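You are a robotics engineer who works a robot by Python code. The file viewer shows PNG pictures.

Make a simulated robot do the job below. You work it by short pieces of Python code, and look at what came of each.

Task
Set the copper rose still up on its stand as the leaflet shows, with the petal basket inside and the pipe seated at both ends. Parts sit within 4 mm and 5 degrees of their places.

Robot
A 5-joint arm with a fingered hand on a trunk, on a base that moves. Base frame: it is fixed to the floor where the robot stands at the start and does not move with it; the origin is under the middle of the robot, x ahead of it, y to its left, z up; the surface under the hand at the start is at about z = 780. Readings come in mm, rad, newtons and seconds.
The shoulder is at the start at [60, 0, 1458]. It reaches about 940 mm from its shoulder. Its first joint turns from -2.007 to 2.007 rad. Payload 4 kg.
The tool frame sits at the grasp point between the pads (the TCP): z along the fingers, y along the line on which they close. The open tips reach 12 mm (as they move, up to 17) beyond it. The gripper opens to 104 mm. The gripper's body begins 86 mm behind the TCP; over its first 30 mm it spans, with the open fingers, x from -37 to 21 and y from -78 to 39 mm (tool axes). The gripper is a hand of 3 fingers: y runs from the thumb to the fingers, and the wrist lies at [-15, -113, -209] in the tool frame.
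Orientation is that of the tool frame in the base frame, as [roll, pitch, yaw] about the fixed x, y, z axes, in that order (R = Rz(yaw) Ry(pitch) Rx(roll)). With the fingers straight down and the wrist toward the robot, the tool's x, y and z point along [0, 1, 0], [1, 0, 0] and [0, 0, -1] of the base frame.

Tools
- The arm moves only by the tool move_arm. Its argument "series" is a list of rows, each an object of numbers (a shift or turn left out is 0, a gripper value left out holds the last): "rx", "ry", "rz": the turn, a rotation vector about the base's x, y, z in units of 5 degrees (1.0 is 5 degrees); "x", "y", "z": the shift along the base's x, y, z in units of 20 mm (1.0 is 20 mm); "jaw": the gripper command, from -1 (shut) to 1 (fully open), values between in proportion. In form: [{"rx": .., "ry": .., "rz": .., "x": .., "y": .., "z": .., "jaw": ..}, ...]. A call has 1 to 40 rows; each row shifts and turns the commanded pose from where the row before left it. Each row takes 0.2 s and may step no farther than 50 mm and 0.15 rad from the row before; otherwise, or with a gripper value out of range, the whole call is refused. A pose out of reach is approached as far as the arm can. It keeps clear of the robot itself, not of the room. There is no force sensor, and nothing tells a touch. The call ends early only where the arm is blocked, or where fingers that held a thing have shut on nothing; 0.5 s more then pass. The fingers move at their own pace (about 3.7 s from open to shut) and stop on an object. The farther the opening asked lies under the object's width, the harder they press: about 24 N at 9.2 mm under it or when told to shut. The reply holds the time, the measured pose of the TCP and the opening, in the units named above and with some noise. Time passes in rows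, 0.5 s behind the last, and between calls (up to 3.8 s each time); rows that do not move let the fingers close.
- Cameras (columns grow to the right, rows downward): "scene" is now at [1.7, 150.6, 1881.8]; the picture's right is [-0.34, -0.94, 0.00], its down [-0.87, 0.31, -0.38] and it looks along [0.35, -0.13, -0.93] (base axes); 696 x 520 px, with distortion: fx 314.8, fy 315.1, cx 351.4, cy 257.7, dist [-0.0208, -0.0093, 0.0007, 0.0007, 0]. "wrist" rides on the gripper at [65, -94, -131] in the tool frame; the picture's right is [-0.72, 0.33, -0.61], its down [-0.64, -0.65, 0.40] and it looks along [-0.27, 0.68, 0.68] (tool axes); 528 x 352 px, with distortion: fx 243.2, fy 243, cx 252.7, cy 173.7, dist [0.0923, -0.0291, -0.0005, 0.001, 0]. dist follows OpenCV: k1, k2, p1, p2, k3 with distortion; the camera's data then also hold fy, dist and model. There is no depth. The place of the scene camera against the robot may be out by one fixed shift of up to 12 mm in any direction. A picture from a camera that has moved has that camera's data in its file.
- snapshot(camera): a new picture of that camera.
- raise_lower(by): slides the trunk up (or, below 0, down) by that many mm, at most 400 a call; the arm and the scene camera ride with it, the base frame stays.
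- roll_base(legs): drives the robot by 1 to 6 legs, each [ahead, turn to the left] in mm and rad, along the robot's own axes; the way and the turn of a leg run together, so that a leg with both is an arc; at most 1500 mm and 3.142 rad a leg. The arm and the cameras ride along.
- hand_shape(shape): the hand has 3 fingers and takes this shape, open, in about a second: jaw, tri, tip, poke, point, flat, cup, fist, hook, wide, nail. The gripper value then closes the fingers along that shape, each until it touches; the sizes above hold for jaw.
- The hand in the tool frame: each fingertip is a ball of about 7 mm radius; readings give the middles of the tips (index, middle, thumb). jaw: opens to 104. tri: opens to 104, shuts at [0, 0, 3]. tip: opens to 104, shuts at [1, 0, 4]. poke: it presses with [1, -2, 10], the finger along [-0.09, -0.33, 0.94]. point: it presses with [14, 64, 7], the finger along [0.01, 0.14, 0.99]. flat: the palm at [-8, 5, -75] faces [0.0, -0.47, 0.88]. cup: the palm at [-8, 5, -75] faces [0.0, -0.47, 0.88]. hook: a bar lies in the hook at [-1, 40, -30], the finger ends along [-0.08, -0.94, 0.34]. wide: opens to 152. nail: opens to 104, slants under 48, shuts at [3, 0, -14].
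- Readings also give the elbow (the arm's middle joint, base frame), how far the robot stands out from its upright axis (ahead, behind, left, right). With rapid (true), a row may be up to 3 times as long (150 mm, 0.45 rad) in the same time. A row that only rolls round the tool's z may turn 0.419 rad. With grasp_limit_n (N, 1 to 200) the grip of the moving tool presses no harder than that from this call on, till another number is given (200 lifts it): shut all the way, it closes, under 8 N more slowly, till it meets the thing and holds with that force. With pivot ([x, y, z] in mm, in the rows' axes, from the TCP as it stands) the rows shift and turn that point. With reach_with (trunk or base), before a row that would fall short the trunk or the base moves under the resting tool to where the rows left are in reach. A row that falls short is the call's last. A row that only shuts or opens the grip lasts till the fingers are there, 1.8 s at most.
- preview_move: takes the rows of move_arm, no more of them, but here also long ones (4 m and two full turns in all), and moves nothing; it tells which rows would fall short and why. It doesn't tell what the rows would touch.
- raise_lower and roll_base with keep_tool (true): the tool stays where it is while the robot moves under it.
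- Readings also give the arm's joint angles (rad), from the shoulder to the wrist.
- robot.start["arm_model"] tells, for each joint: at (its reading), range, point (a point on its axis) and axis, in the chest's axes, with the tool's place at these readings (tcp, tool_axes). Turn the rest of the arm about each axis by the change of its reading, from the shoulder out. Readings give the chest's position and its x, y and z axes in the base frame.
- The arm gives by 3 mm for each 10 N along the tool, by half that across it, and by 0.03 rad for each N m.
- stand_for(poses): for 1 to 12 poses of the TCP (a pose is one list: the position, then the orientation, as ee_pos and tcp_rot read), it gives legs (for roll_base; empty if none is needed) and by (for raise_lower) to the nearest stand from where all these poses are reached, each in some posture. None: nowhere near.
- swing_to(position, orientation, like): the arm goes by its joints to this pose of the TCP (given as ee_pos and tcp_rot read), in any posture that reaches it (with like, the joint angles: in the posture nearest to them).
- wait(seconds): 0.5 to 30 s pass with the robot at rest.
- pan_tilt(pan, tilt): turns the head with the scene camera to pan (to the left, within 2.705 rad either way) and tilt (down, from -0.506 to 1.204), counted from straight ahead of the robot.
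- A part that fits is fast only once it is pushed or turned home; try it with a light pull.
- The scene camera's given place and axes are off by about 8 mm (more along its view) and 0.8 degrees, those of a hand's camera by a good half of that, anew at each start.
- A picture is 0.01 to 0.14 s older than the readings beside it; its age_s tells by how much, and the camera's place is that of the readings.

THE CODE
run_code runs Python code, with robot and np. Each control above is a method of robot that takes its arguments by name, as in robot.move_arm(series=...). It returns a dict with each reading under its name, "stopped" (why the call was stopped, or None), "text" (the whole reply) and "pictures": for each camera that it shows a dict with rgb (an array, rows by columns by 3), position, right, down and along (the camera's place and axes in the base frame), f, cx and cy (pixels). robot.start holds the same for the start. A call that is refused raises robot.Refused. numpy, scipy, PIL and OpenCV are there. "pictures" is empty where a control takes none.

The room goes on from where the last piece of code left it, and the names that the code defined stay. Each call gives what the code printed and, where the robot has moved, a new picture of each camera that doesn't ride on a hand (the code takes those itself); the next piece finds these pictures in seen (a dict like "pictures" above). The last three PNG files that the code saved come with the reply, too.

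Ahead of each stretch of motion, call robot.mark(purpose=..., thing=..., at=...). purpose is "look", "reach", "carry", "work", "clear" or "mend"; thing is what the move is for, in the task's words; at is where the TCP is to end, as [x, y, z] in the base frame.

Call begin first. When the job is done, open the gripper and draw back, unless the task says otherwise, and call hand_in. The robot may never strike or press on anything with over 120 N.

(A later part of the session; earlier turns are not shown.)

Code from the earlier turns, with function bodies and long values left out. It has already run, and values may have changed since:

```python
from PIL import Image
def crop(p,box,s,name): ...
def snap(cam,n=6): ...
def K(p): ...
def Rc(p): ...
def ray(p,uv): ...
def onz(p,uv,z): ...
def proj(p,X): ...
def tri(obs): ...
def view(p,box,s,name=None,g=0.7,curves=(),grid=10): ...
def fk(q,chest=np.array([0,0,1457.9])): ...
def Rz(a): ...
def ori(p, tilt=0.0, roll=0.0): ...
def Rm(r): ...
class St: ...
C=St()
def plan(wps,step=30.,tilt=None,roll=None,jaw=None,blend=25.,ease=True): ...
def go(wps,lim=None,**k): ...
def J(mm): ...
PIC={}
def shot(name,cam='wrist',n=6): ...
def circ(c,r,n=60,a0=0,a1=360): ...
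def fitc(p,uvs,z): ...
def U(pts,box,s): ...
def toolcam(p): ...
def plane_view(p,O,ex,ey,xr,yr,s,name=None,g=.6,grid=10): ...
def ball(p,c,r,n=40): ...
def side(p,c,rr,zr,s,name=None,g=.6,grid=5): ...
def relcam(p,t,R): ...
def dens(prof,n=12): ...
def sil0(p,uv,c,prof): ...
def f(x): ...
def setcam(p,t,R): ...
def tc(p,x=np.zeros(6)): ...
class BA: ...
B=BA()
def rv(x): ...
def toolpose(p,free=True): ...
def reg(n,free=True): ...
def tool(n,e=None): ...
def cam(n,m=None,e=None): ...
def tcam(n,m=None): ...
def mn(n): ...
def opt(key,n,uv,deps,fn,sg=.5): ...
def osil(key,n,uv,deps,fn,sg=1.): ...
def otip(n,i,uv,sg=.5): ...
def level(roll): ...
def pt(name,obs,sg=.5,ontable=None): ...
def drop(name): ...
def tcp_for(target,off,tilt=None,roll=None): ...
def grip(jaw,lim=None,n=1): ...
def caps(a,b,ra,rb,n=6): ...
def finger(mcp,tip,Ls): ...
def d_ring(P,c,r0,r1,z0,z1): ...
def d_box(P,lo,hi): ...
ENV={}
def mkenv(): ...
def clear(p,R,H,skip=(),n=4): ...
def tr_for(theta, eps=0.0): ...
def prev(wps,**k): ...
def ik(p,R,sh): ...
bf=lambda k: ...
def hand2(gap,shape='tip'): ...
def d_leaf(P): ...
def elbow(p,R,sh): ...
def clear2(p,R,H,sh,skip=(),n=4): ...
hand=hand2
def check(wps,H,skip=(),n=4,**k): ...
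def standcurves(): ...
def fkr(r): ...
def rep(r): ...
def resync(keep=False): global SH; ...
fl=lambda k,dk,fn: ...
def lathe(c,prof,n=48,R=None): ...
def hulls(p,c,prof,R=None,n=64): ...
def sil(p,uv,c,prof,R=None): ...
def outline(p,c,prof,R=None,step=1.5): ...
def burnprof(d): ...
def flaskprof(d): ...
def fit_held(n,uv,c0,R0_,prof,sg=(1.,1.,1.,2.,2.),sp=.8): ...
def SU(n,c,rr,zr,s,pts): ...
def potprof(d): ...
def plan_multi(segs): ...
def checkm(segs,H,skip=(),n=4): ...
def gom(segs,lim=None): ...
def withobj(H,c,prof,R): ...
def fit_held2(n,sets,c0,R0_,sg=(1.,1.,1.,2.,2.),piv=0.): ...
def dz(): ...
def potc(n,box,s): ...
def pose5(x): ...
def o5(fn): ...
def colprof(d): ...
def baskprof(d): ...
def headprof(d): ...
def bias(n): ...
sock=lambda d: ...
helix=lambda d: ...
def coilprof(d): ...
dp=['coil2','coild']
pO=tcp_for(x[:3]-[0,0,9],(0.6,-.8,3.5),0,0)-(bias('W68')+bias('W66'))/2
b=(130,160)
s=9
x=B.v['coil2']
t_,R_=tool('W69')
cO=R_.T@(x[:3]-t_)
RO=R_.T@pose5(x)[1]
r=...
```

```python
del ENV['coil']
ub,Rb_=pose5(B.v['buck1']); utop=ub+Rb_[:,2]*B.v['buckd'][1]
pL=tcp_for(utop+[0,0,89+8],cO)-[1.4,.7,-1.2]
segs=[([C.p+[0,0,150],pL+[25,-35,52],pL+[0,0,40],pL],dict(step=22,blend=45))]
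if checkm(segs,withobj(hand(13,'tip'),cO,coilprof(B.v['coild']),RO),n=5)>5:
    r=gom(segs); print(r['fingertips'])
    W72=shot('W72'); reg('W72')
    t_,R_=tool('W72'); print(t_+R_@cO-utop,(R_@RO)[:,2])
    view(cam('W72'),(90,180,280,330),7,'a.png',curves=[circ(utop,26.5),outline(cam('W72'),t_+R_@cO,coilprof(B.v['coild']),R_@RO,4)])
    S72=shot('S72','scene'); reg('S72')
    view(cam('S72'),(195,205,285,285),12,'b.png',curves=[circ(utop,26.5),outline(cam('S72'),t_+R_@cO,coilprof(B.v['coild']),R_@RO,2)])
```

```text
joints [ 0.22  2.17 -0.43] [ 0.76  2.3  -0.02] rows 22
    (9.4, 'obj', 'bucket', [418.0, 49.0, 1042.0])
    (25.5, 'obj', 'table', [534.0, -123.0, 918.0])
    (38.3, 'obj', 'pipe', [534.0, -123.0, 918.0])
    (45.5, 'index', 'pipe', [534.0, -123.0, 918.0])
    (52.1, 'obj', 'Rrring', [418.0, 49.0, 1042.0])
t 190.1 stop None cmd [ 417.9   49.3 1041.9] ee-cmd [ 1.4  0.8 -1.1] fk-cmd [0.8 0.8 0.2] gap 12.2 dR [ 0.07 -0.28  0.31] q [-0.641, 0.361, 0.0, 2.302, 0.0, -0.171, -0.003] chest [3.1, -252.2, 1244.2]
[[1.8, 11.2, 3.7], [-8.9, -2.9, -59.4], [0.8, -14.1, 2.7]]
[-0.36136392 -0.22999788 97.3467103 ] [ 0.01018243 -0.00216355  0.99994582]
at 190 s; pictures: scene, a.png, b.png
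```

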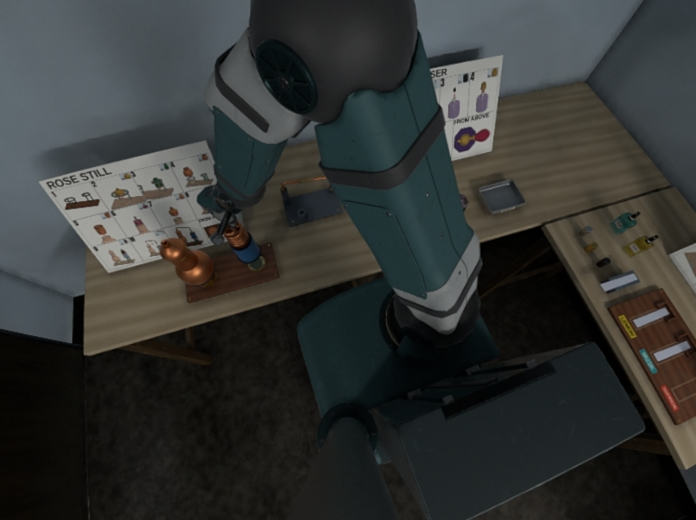

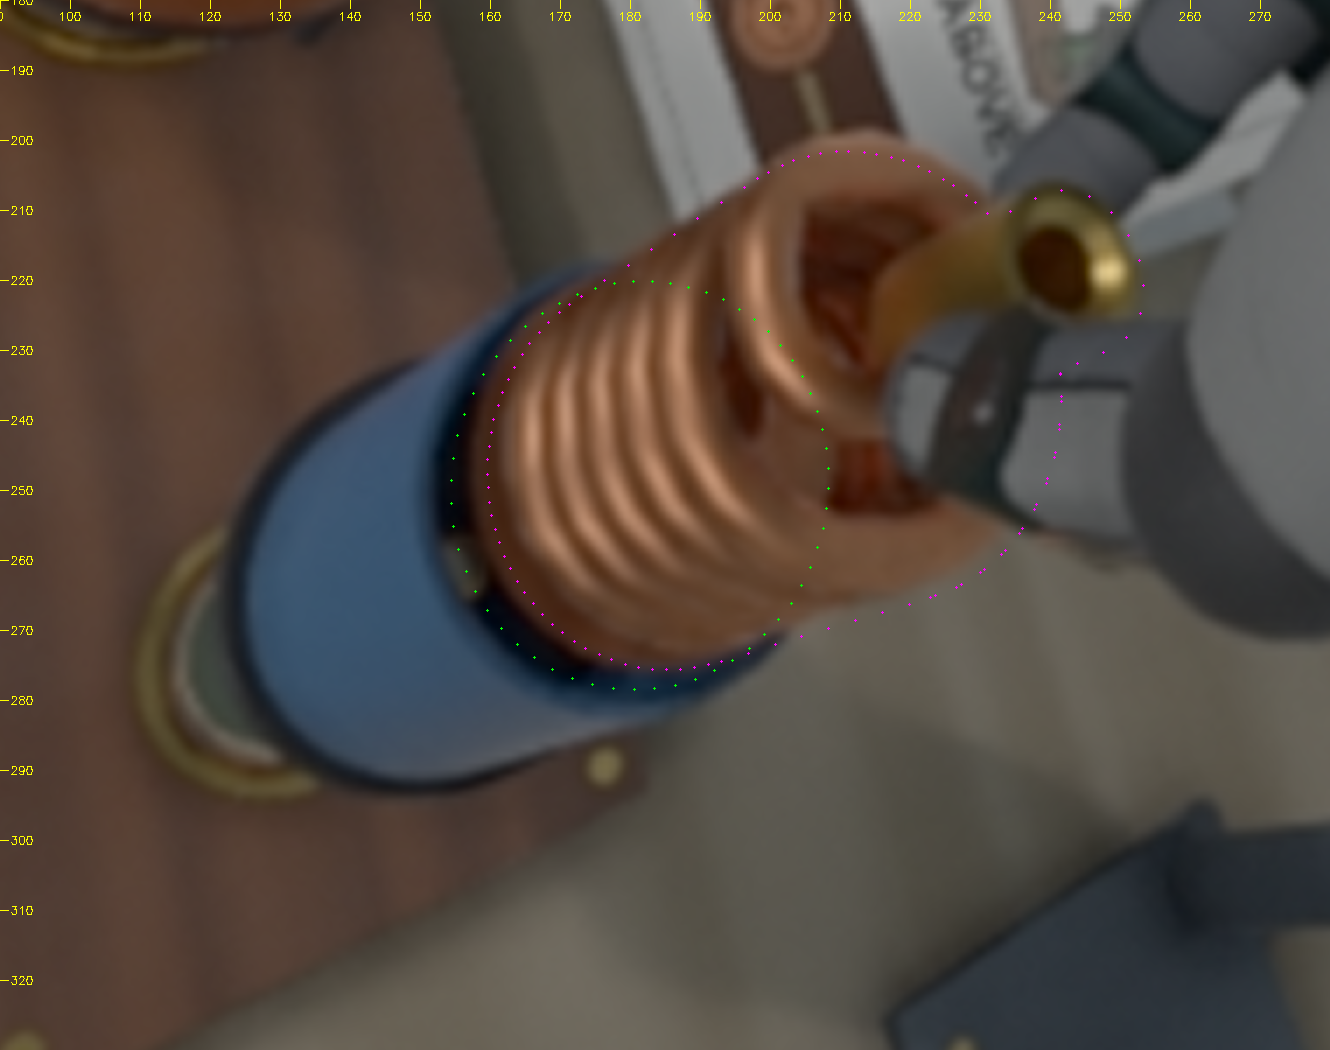

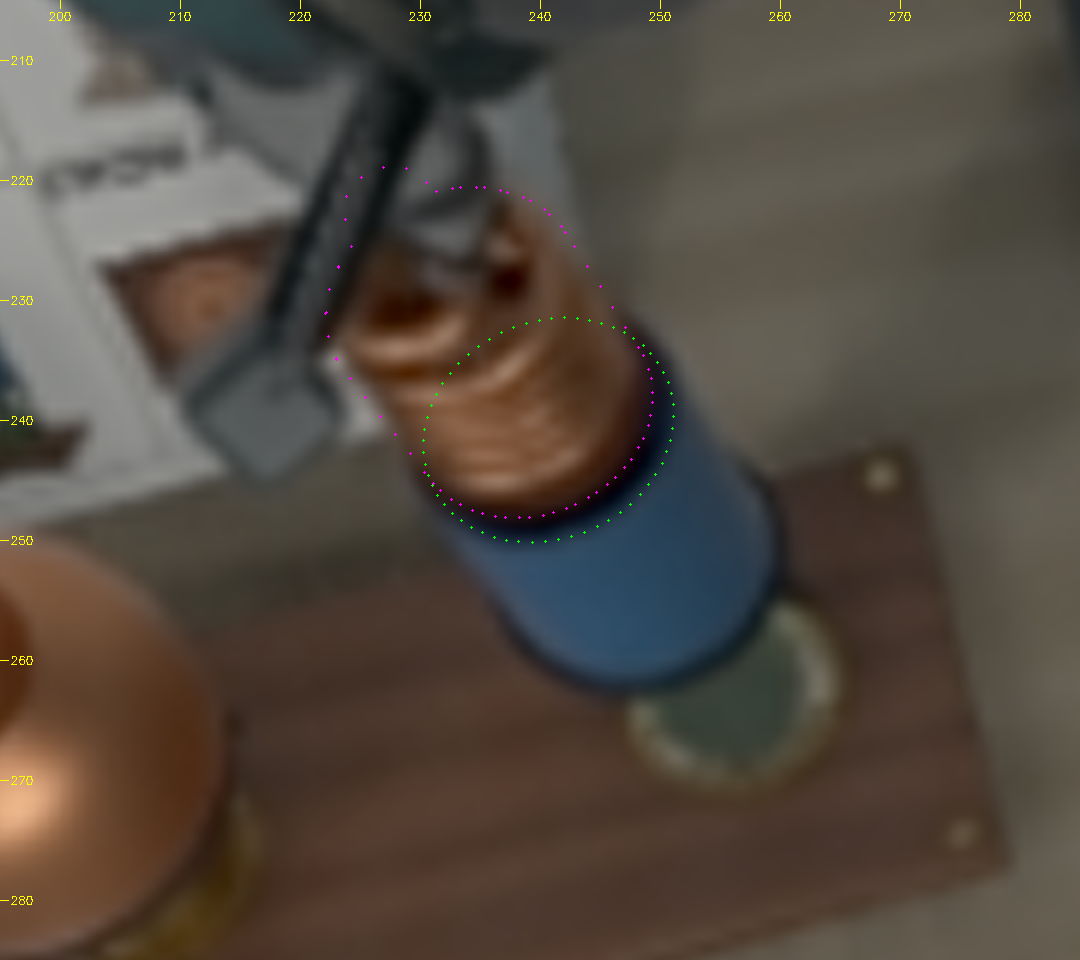

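```python
import inspect
robot.mark(purpose='carry',thing='coil',at=[417.9,49.3,965])
print('dz0',dz())
go([417.9,49.3,1003],step=4); print(dz())
shot('W73'); reg('W73')
im=view(cam('W73'),(60,120,330,340),4,'a.png',grid=20)
```

```text
dz0 0.22411638242283516
t 193.0 stop None cmd [ 417.9   49.3 1003. ] ee-cmd [ 4.1  0.5 -2. ] fk-cmd [1.8 1.7 0.1] gap 12.2 dR [ 0.07 -0.28  0.31] q [-0.641, 0.476, 0.0, 2.295, 0.0, -0.281, -0.003] chest [3.2, -252.0, 1244.2]
0.06965385124215118
at 193 s; pictures: scene, a.png
```

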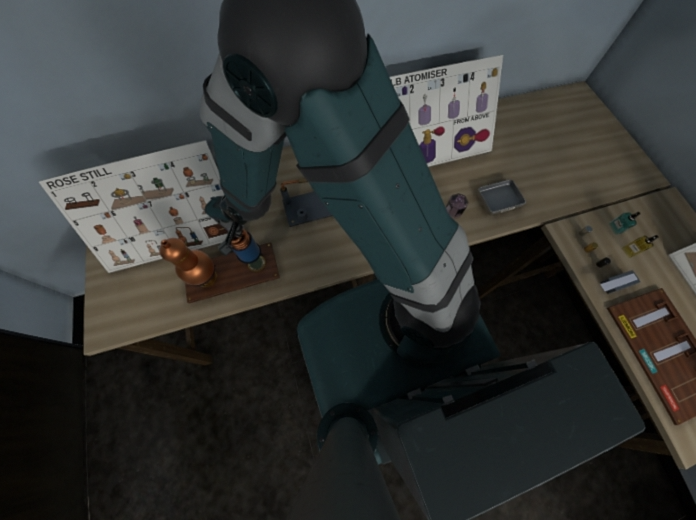

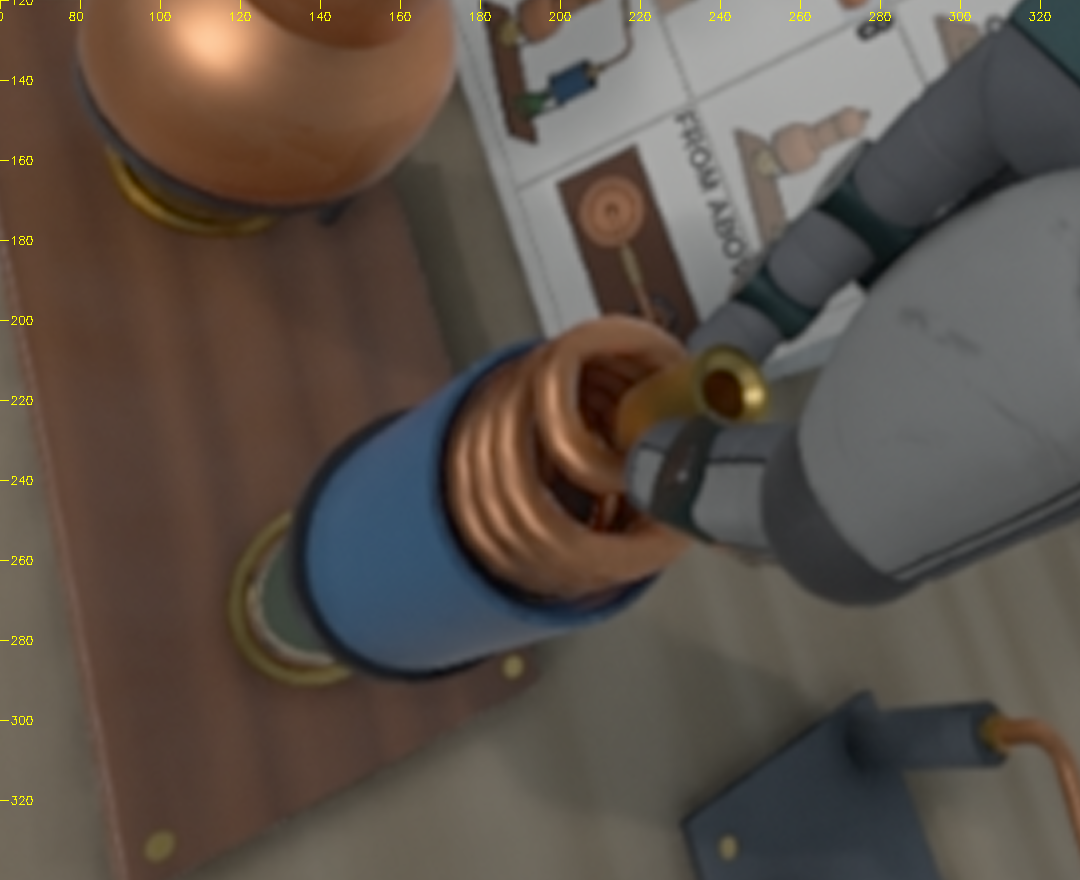

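```python
go([417.9,49.3,986],step=3); d=dz(); print(d)
if d<0.9:
    go([417.9,49.3,971],step=3); print(dz())
shot('W74'); reg('W74')
im=view(cam('W74'),(60,120,330,340),4,'a.png',grid=20)
```

```text
t 194.8 stop None cmd [417.9  49.3 986. ] ee-cmd [ 2.7 -0.1 -0.8] fk-cmd [1.  1.1 0.6] gap 11.8 dR [ 0.07 -0.28  0.31] q [-0.641, 0.524, 0.0, 2.29, 0.0, -0.321, -0.003] chest [3.2, -252.0, 1244.2]
0.6193029250994186
t 196.5 stop None cmd [417.9  49.3 971. ] ee-cmd [ 2.1  0.9 -0.7] fk-cmd [0.7 0.7 0.1] gap 12.0 dR [ 0.07 -0.28  0.31] q [-0.641, 0.571, 0.0, 2.283, 0.0, -0.361, -0.003] chest [3.1, -252.1, 1244.2]
0.14159233174177643
at 197 s; pictures: scene, a.png
```

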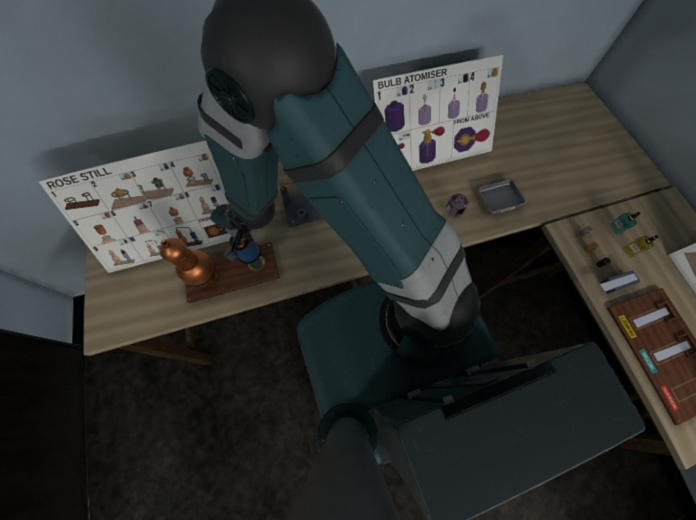

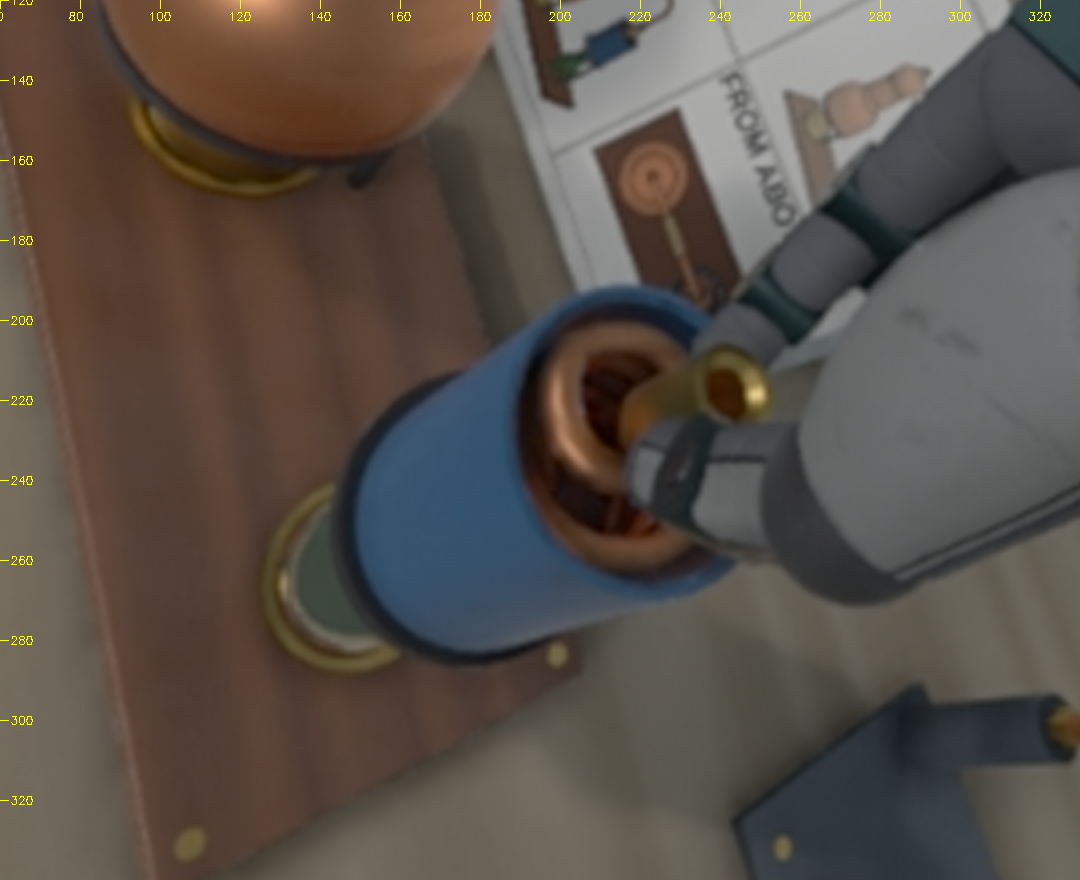

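```python
go([417.9,49.3,963.5],step=2); print(dz())
shot('W75'); reg('W75',False)
a=view(cam('W74'),(170,180,270,280),6,None,grid=20);b=view(cam('W75'),(170,180,270,280),6,None,grid=20)
Image.fromarray(np.hstack([a,b])).save('a.png')
```

```text
t 197.7 stop None cmd [417.9  49.3 963.5] ee-cmd [3.1 0.7 3.8] fk-cmd [2.7 0.5 4.1] gap 13.2 dR [ 0.16 -0.57  0.2 ] q [-0.639, 0.583, 0.0, 2.281, 0.0, -0.375, -0.003] chest [3.8, -252.2, 1243.7]
4.054262244649522
at 198 s; pictures: scene, a.png
```

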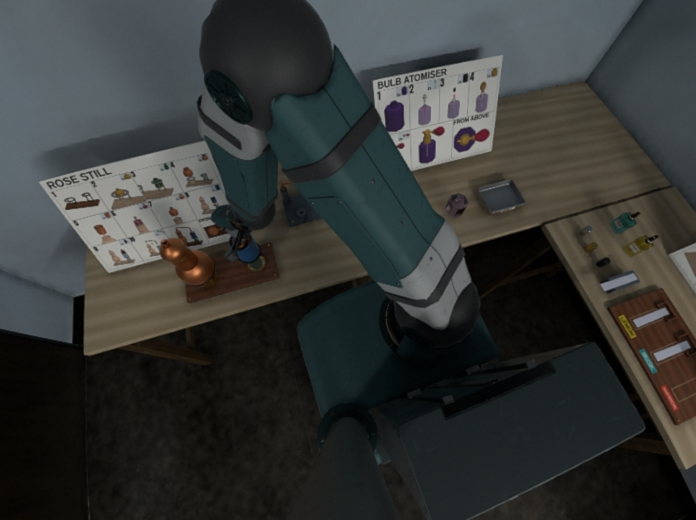

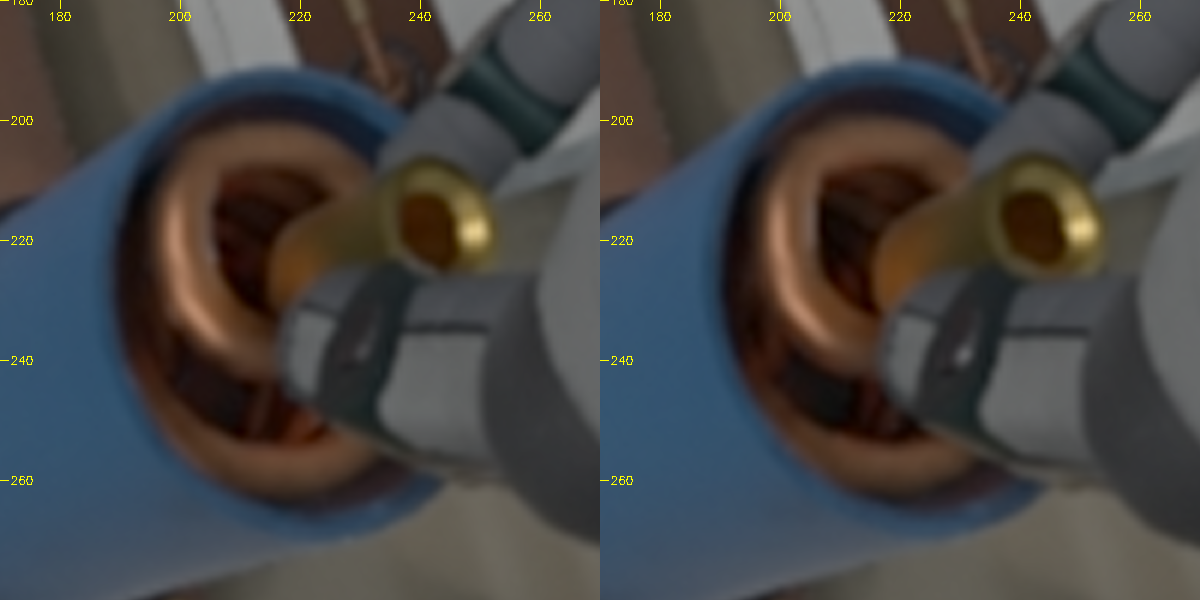

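```python
robot.mark(purpose='clear',thing='coil',at=[417.9,49.3,1010])
r=robot.move_arm(series=[{'z':0.15,'jaw':float(J(34))},{'jaw':float(J(34))}]); C.p=C.p+[0,0,3]; C.jaw=J(34); rep(r); print(dz(), r['fingertips'])
shot('W76'); reg('W76')
shot('S76','scene'); reg('S76')
view(cam('W76'),(90,170,290,350),6,'a.png',grid=20)
print(B.v['buck1'],B.v['coild'],cO,RO)
print([k for k in B.v if k[0] not in 'WS'])
```

```text
t 198.5 stop None cmd [417.9  49.3 966.5] ee-cmd [ 2.7 -0.6 -1.1] fk-cmd [ 2.5  1.7 -2.1] gap 28.2 dR [ 0.09 -0.12  0.14] q [-0.641, 0.586, 0.0, 2.279, 0.0, -0.374, -0.003] chest [4.4, -251.6, 1242.0]
-2.0632463264494163 [[0.6, 20.9, 3.6], [-8.7, -3.3, -56.0], [0.7, -23.1, 3.7]]
[417.86019469  50.32197525 873.49642642   0.32548731  -0.09120246] [ 8.19246429 24.19412887 25.1009115  36.90954734 86.0101613 ] [ 0.90072793 -1.30947706 -6.1239584 ] [[-0.23447585  0.97207873 -0.009166  ]
 [ 0.97205597  0.23455937  0.00943911]
 [ 0.01132553 -0.00669662 -0.99991344]]
['mw', 'ms', 'zt', 'sleeveL', 'leafbr', 'leafbl', 'atc', 'legR', 'ps1', 'ps2', 'coiltop', 'headtop', 'sA', 'sB', 'sD', 'zb', 'L', 'Rr', 'Ld', 'Rd', 'buck0', 'buckd', 'burn0', 'burnd', 'lfc', 'lfd', 'lf8', 'lff', 'lbase', 'bask0', 'baskd', 'tcorner', 'burn1', 'flask0', 'flaskd', 'col0', 'cold', 'pot0', 'potd', 'sC', 'colin', 'pot1', 'leaftr', 'ctop', 'head0', 'headd', 'head1', 'buck1', 'coil0', 'coild', 'coil2']
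at 198 s; pictures: scene, a.png
```

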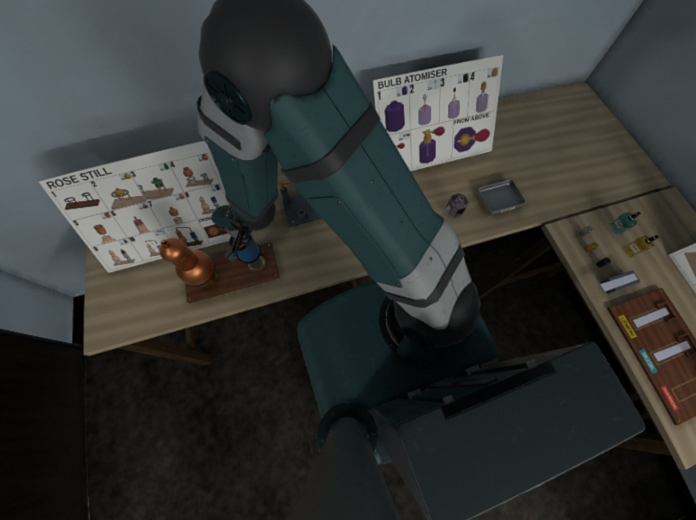

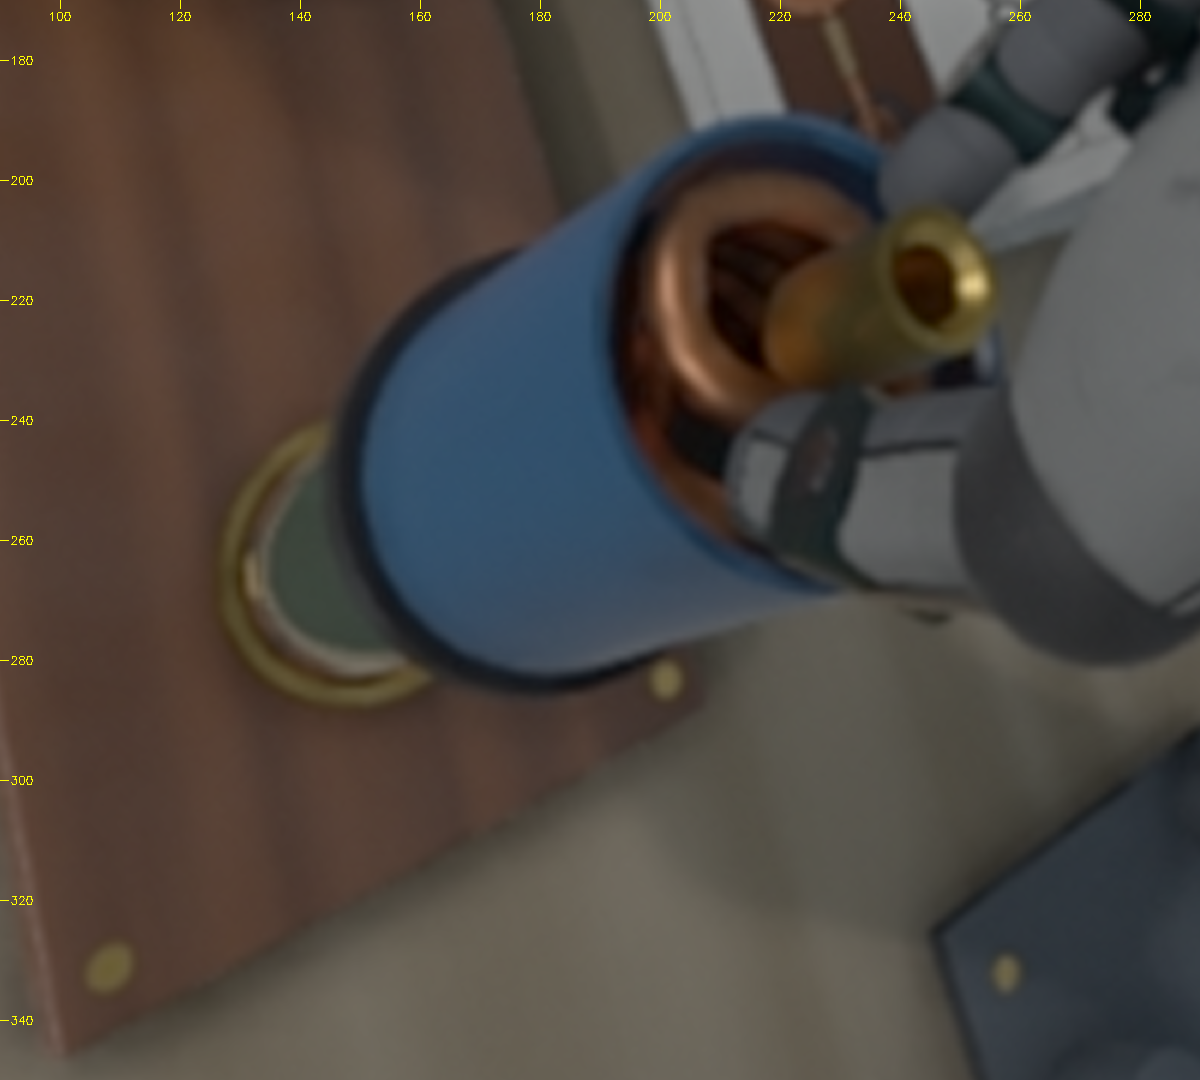

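```python
box=(90,170,290,350)
print({k:(B.v[k].round(1),((proj(cam('W76'),B.v[k])-box[:2])*6).round()) for k in ['sA','sB','sC','sD','ps1','ps2']})
P=np.array([[605,-90,860],[605,-90,890],[604,-240,800],[604,-240,850]],float)
for n in PIC:
    if n in B.v:
        c=cam(n); uv=proj(c,P); dd=(P-c['position'])@c['along']
        W_,H_=(528,352) if n[0]=='W' else (696,520)
        ok=(uv[:,0]>0)&(uv[:,0]<W_)&(uv[:,1]>0)&(uv[:,1]<H_)&(dd>0)
        if ok.sum()>=2 and n[0]=='W': print(n,ok.astype(int),c['position'].round(),dd.round(),uv.round().tolist())
```

```text
{'sA': (array([472.7, 256.1, 792.9]), array([ 354., -343.])), 'sB': (array([370.7, 257.7, 793. ]), array([-183., -386.])), 'sC': (array([366. ,   5.7, 792.7]), array([117., 963.])), 'sD': (array([467.8,   3.7, 792.9]), array([670., 678.])), 'ps1': (array([527. , -86.2, 788.9]), array([1009.,  970.])), 'ps2': (array([ 524.3, -236. ,  788.9]), array([1288., 1802.]))}
W0 [1 1 1 1] [ 254.  -36. 1156.] [377. 357. 509. 475.] [[125.0, 49.0], [131.0, 32.0], [199.0, 107.0], [211.0, 91.0]]
W1 [1 1 1 1] [ 304.  139. 1156.] [445. 424. 501. 467.] [[311.0, 256.0], [324.0, 253.0], [334.0, 319.0], [357.0, 319.0]]
W2 [1 1 1 1] [ 497.   71. 1091.] [276. 255. 359. 325.] [[260.0, 282.0], [279.0, 279.0], [309.0, 342.0], [340.0, 344.0]]
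W11 [1 1 1 1] [ 295. -124. 1096.] [387. 372. 393. 368.] [[222.0, 190.0], [238.0, 189.0], [191.0, 288.0], [217.0, 292.0]]
W28 [1 1 1 1] [ 280.  -88. 1027.] [353. 332. 396. 362.] [[306.0, 133.0], [323.0, 121.0], [330.0, 229.0], [359.0, 221.0]]
W29 [1 1 1 1] [ 295. -129. 1002.] [314. 294. 377. 343.] [[271.0, 66.0], [288.0, 48.0], [307.0, 173.0], [335.0, 159.0]]
W30 [1 1 1 1] [ 293. -130. 1001.] [314. 294. 377. 343.] [[272.0, 64.0], [289.0, 45.0], [308.0, 171.0], [336.0, 157.0]]
W31 [1 1 1 1] [ 297. -127. 1017.] [323. 303. 385. 351.] [[264.0, 76.0], [280.0, 59.0], [301.0, 179.0], [327.0, 166.0]]
W52 [1 1 0 0] [ 338.  104. 1175.] [347. 326. 349. 314.] [[463.0, 235.0], [477.0, 222.0], [573.0, 292.0], [606.0, 276.0]]
W53 [1 1 0 0] [ 589.  -89. 1003.] [108.  88. 173. 139.] [[63.0, 293.0], [73.0, 285.0], [227.0, 450.0], [278.0, 480.0]]
W54 [1 1 0 0] [585. -91. 947.] [ 73.  52. 138. 104.] [[95.0, 257.0], [124.0, 230.0], [286.0, 472.0], [373.0, 517.0]]
W55 [1 1 0 0] [586. -90. 969.] [ 87.  66. 152. 118.] [[79.0, 273.0], [98.0, 256.0], [259.0, 461.0], [328.0, 500.0]]
W59 [1 1 0 0] [ 459.   13. 1027.] [217. 197. 253. 219.] [[295.0, 295.0], [323.0, 292.0], [333.0, 438.0], [383.0, 456.0]]
W60 [1 1 0 0] [459.  13. 987.] [190. 170. 226. 192.] [[334.0, 290.0], [371.0, 287.0], [372.0, 451.0], [435.0, 472.0]]
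W61 [1 1 0 0] [ 459.   13. 1008.] [205. 185. 240. 206.] [[312.0, 293.0], [344.0, 290.0], [351.0, 444.0], [406.0, 463.0]]
W62 [1 1 0 0] [ 308.   43. 1098.] [343. 323. 351. 317.] [[333.0, 307.0], [353.0, 306.0], [347.0, 426.0], [383.0, 438.0]]
W63 [1 1 0 0] [ 306.   43. 1079.] [331. 311. 339. 305.] [[345.0, 306.0], [367.0, 306.0], [360.0, 430.0], [399.0, 442.0]]
W64 [1 1 0 0] [ 305.   42. 1119.] [359. 339. 367. 333.] [[322.0, 306.0], [340.0, 305.0], [335.0, 420.0], [368.0, 430.0]]
W65 [1 1 1 1] [ 428.  -80. 1068.] [271. 251. 327. 293.] [[219.0, 178.0], [234.0, 167.0], [268.0, 284.0], [295.0, 280.0]]
W66 [1 1 1 1] [ 428.  -80. 1036.] [249. 229. 305. 271.] [[236.0, 166.0], [254.0, 152.0], [285.0, 281.0], [317.0, 276.0]]
W67 [1 1 1 1] [ 428.  -81. 1036.] [249. 229. 305. 271.] [[236.0, 166.0], [254.0, 152.0], [285.0, 281.0], [317.0, 276.0]]
W68 [1 1 1 1] [ 428.  -82. 1062.] [266. 246. 322. 288.] [[221.0, 175.0], [237.0, 163.0], [270.0, 282.0], [298.0, 278.0]]
W69 [1 1 1 1] [ 429.  -84. 1035.] [247. 227. 303. 269.] [[233.0, 163.0], [251.0, 149.0], [283.0, 279.0], [315.0, 274.0]]
W70 [1 1 1 1] [ 429.  -84. 1035.] [247. 227. 304. 270.] [[233.0, 162.0], [251.0, 148.0], [282.0, 278.0], [314.0, 273.0]]
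W71 [1 1 1 1] [ 429.  -84. 1050.] [257. 237. 313. 280.] [[225.0, 169.0], [241.0, 156.0], [274.0, 280.0], [304.0, 275.0]]
W72 [1 1 0 0] [ 306.   41. 1177.] [398. 378. 407. 373.] [[291.0, 305.0], [305.0, 305.0], [303.0, 408.0], [329.0, 416.0]]
W73 [1 1 0 0] [ 308.   40. 1137.] [371. 351. 379. 346.] [[309.0, 305.0], [326.0, 304.0], [322.0, 415.0], [352.0, 424.0]]
W74 [1 1 0 0] [ 307.   41. 1106.] [349. 329. 358. 324.] [[327.0, 304.0], [346.0, 304.0], [341.0, 421.0], [376.0, 432.0]]
W75 [1 1 0 0] [ 308.   40. 1103.] [347. 327. 355. 321.] [[327.0, 305.0], [347.0, 304.0], [341.0, 423.0], [376.0, 434.0]]
W76 [1 1 0 0] [ 308.   40. 1101.] [346. 326. 355. 321.] [[330.0, 303.0], [349.0, 302.0], [344.0, 421.0], [379.0, 432.0]]
at 198 s; pictures: none, as the robot has not moved
```

```python
view(cam('W69'),(190,120,350,310),6,'a.png',grid=20)
view(cam('W54'),(20,170,320,352),4,'b.png',grid=20)
ims=[plane_view(cam(n),(605,0,0),(0,-1,0),(0,0,-1),(60,270),(-905,-780),5,None,.6,10) for n in ['W69','W30']]
Image.fromarray(np.vstack(ims)).save('c.png')
```

```text
at 198 s; pictures: a.png, b.png, c.png
```

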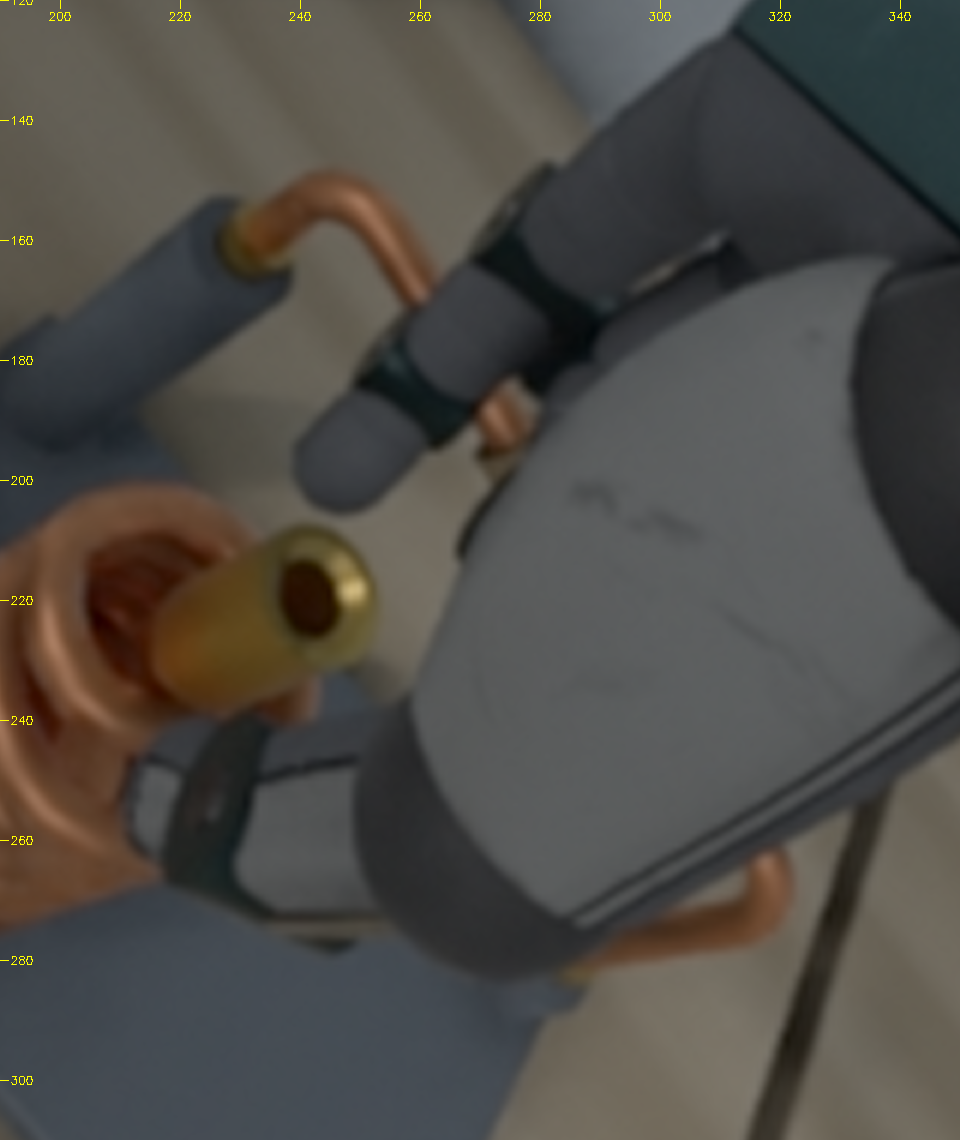

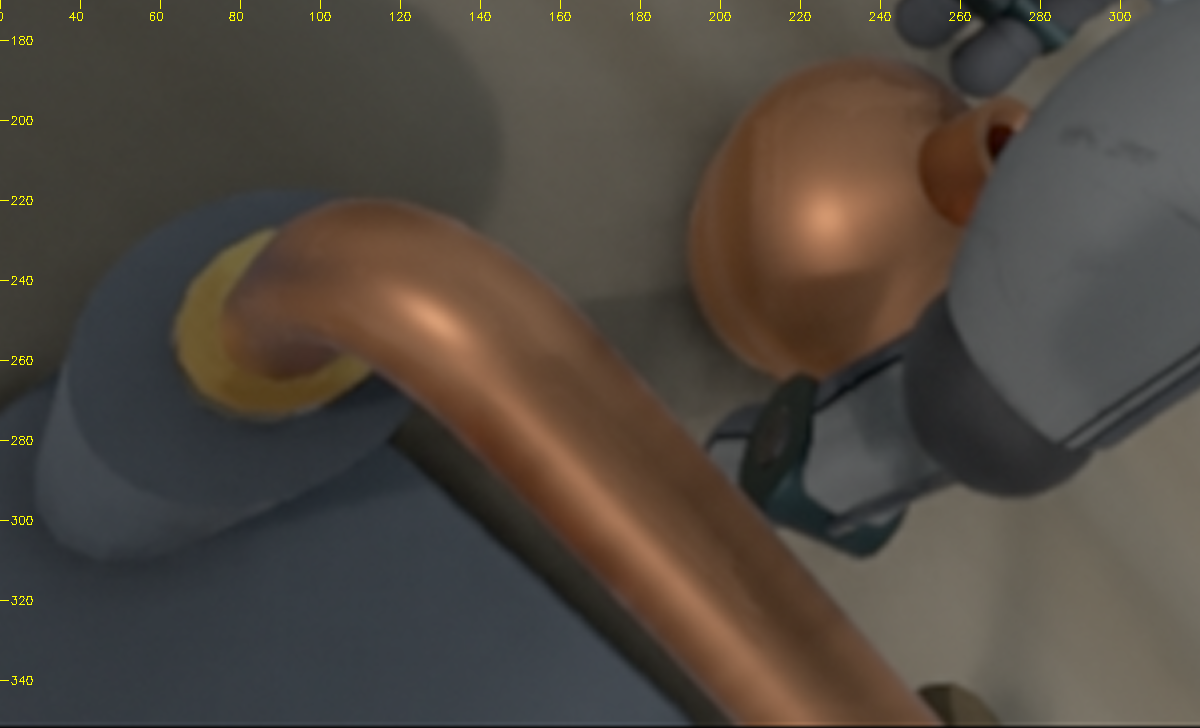

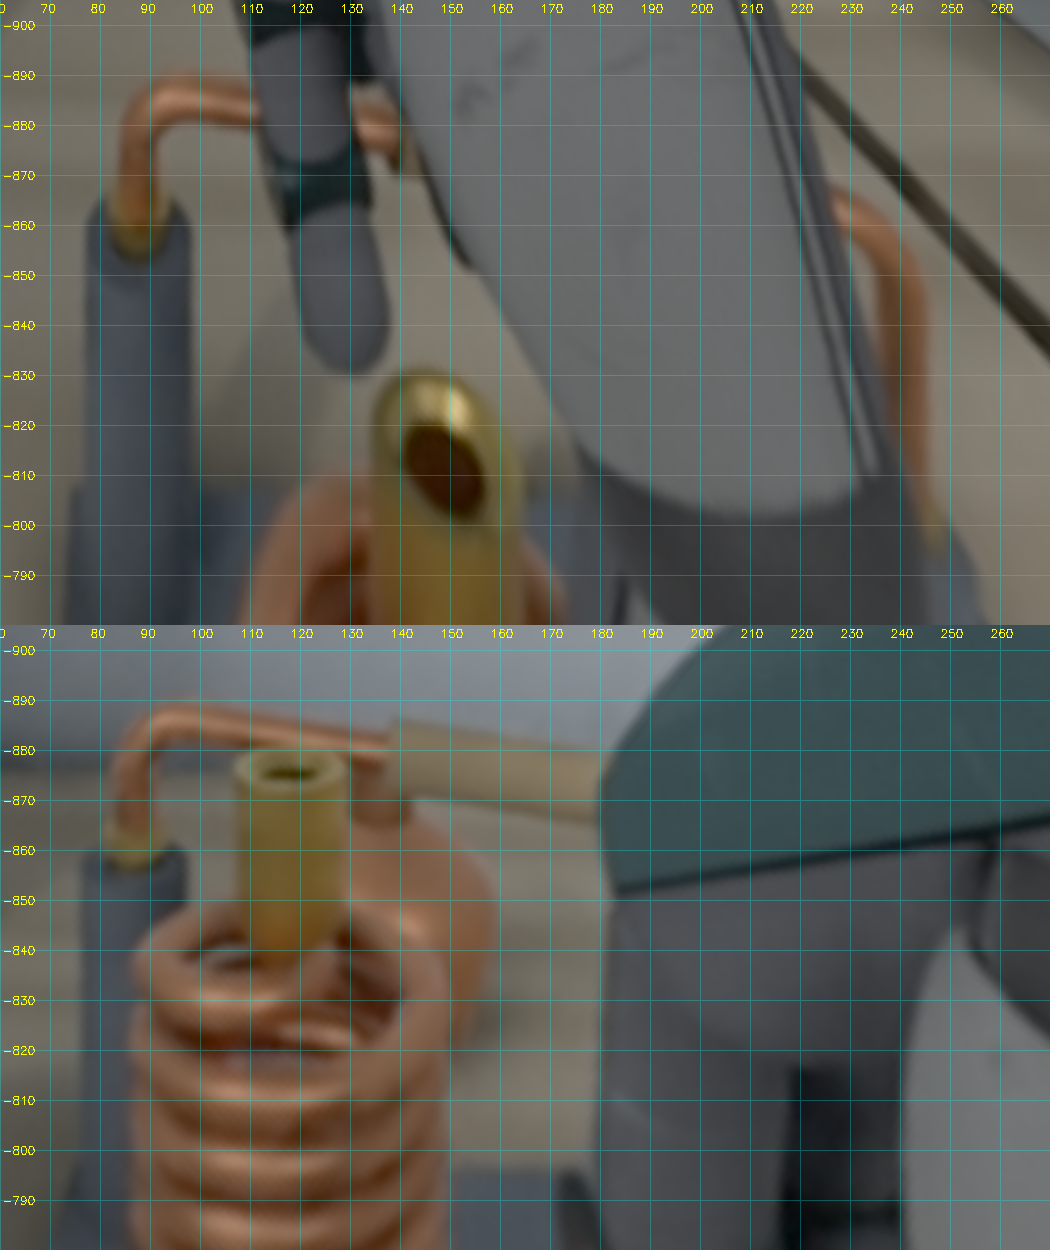

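```python
ims=[plane_view(cam(n),(605,0,0),(0,-1,0),(0,0,-1),(60,270),(-905,-780),4,None,.6,10) for n in ['W0','W1','W2','W11','W28','W65']]
Image.fromarray(np.vstack([np.hstack(ims[i:i+2]) for i in (0,2,4)])).save('c.png')
print([n for n in PIC if n[0]=='S'],[n for n in PIC if n[0]=='S' and n in B.v])
print(B.v['legR'],B.v['sleeveL'])
```

```text
['S0', 'S1', 'S3', 'S11', 'S27', 'S43', 'S72', 'S76'] ['S0', 'S3', 'S11', 'S27', 'S43', 'S72', 'S76']
[ 603.42096768 -239.49781042  802.01051227] [ 605.94974309 -140.35796822  877.23207987]
at 198 s; pictures: c.png
```

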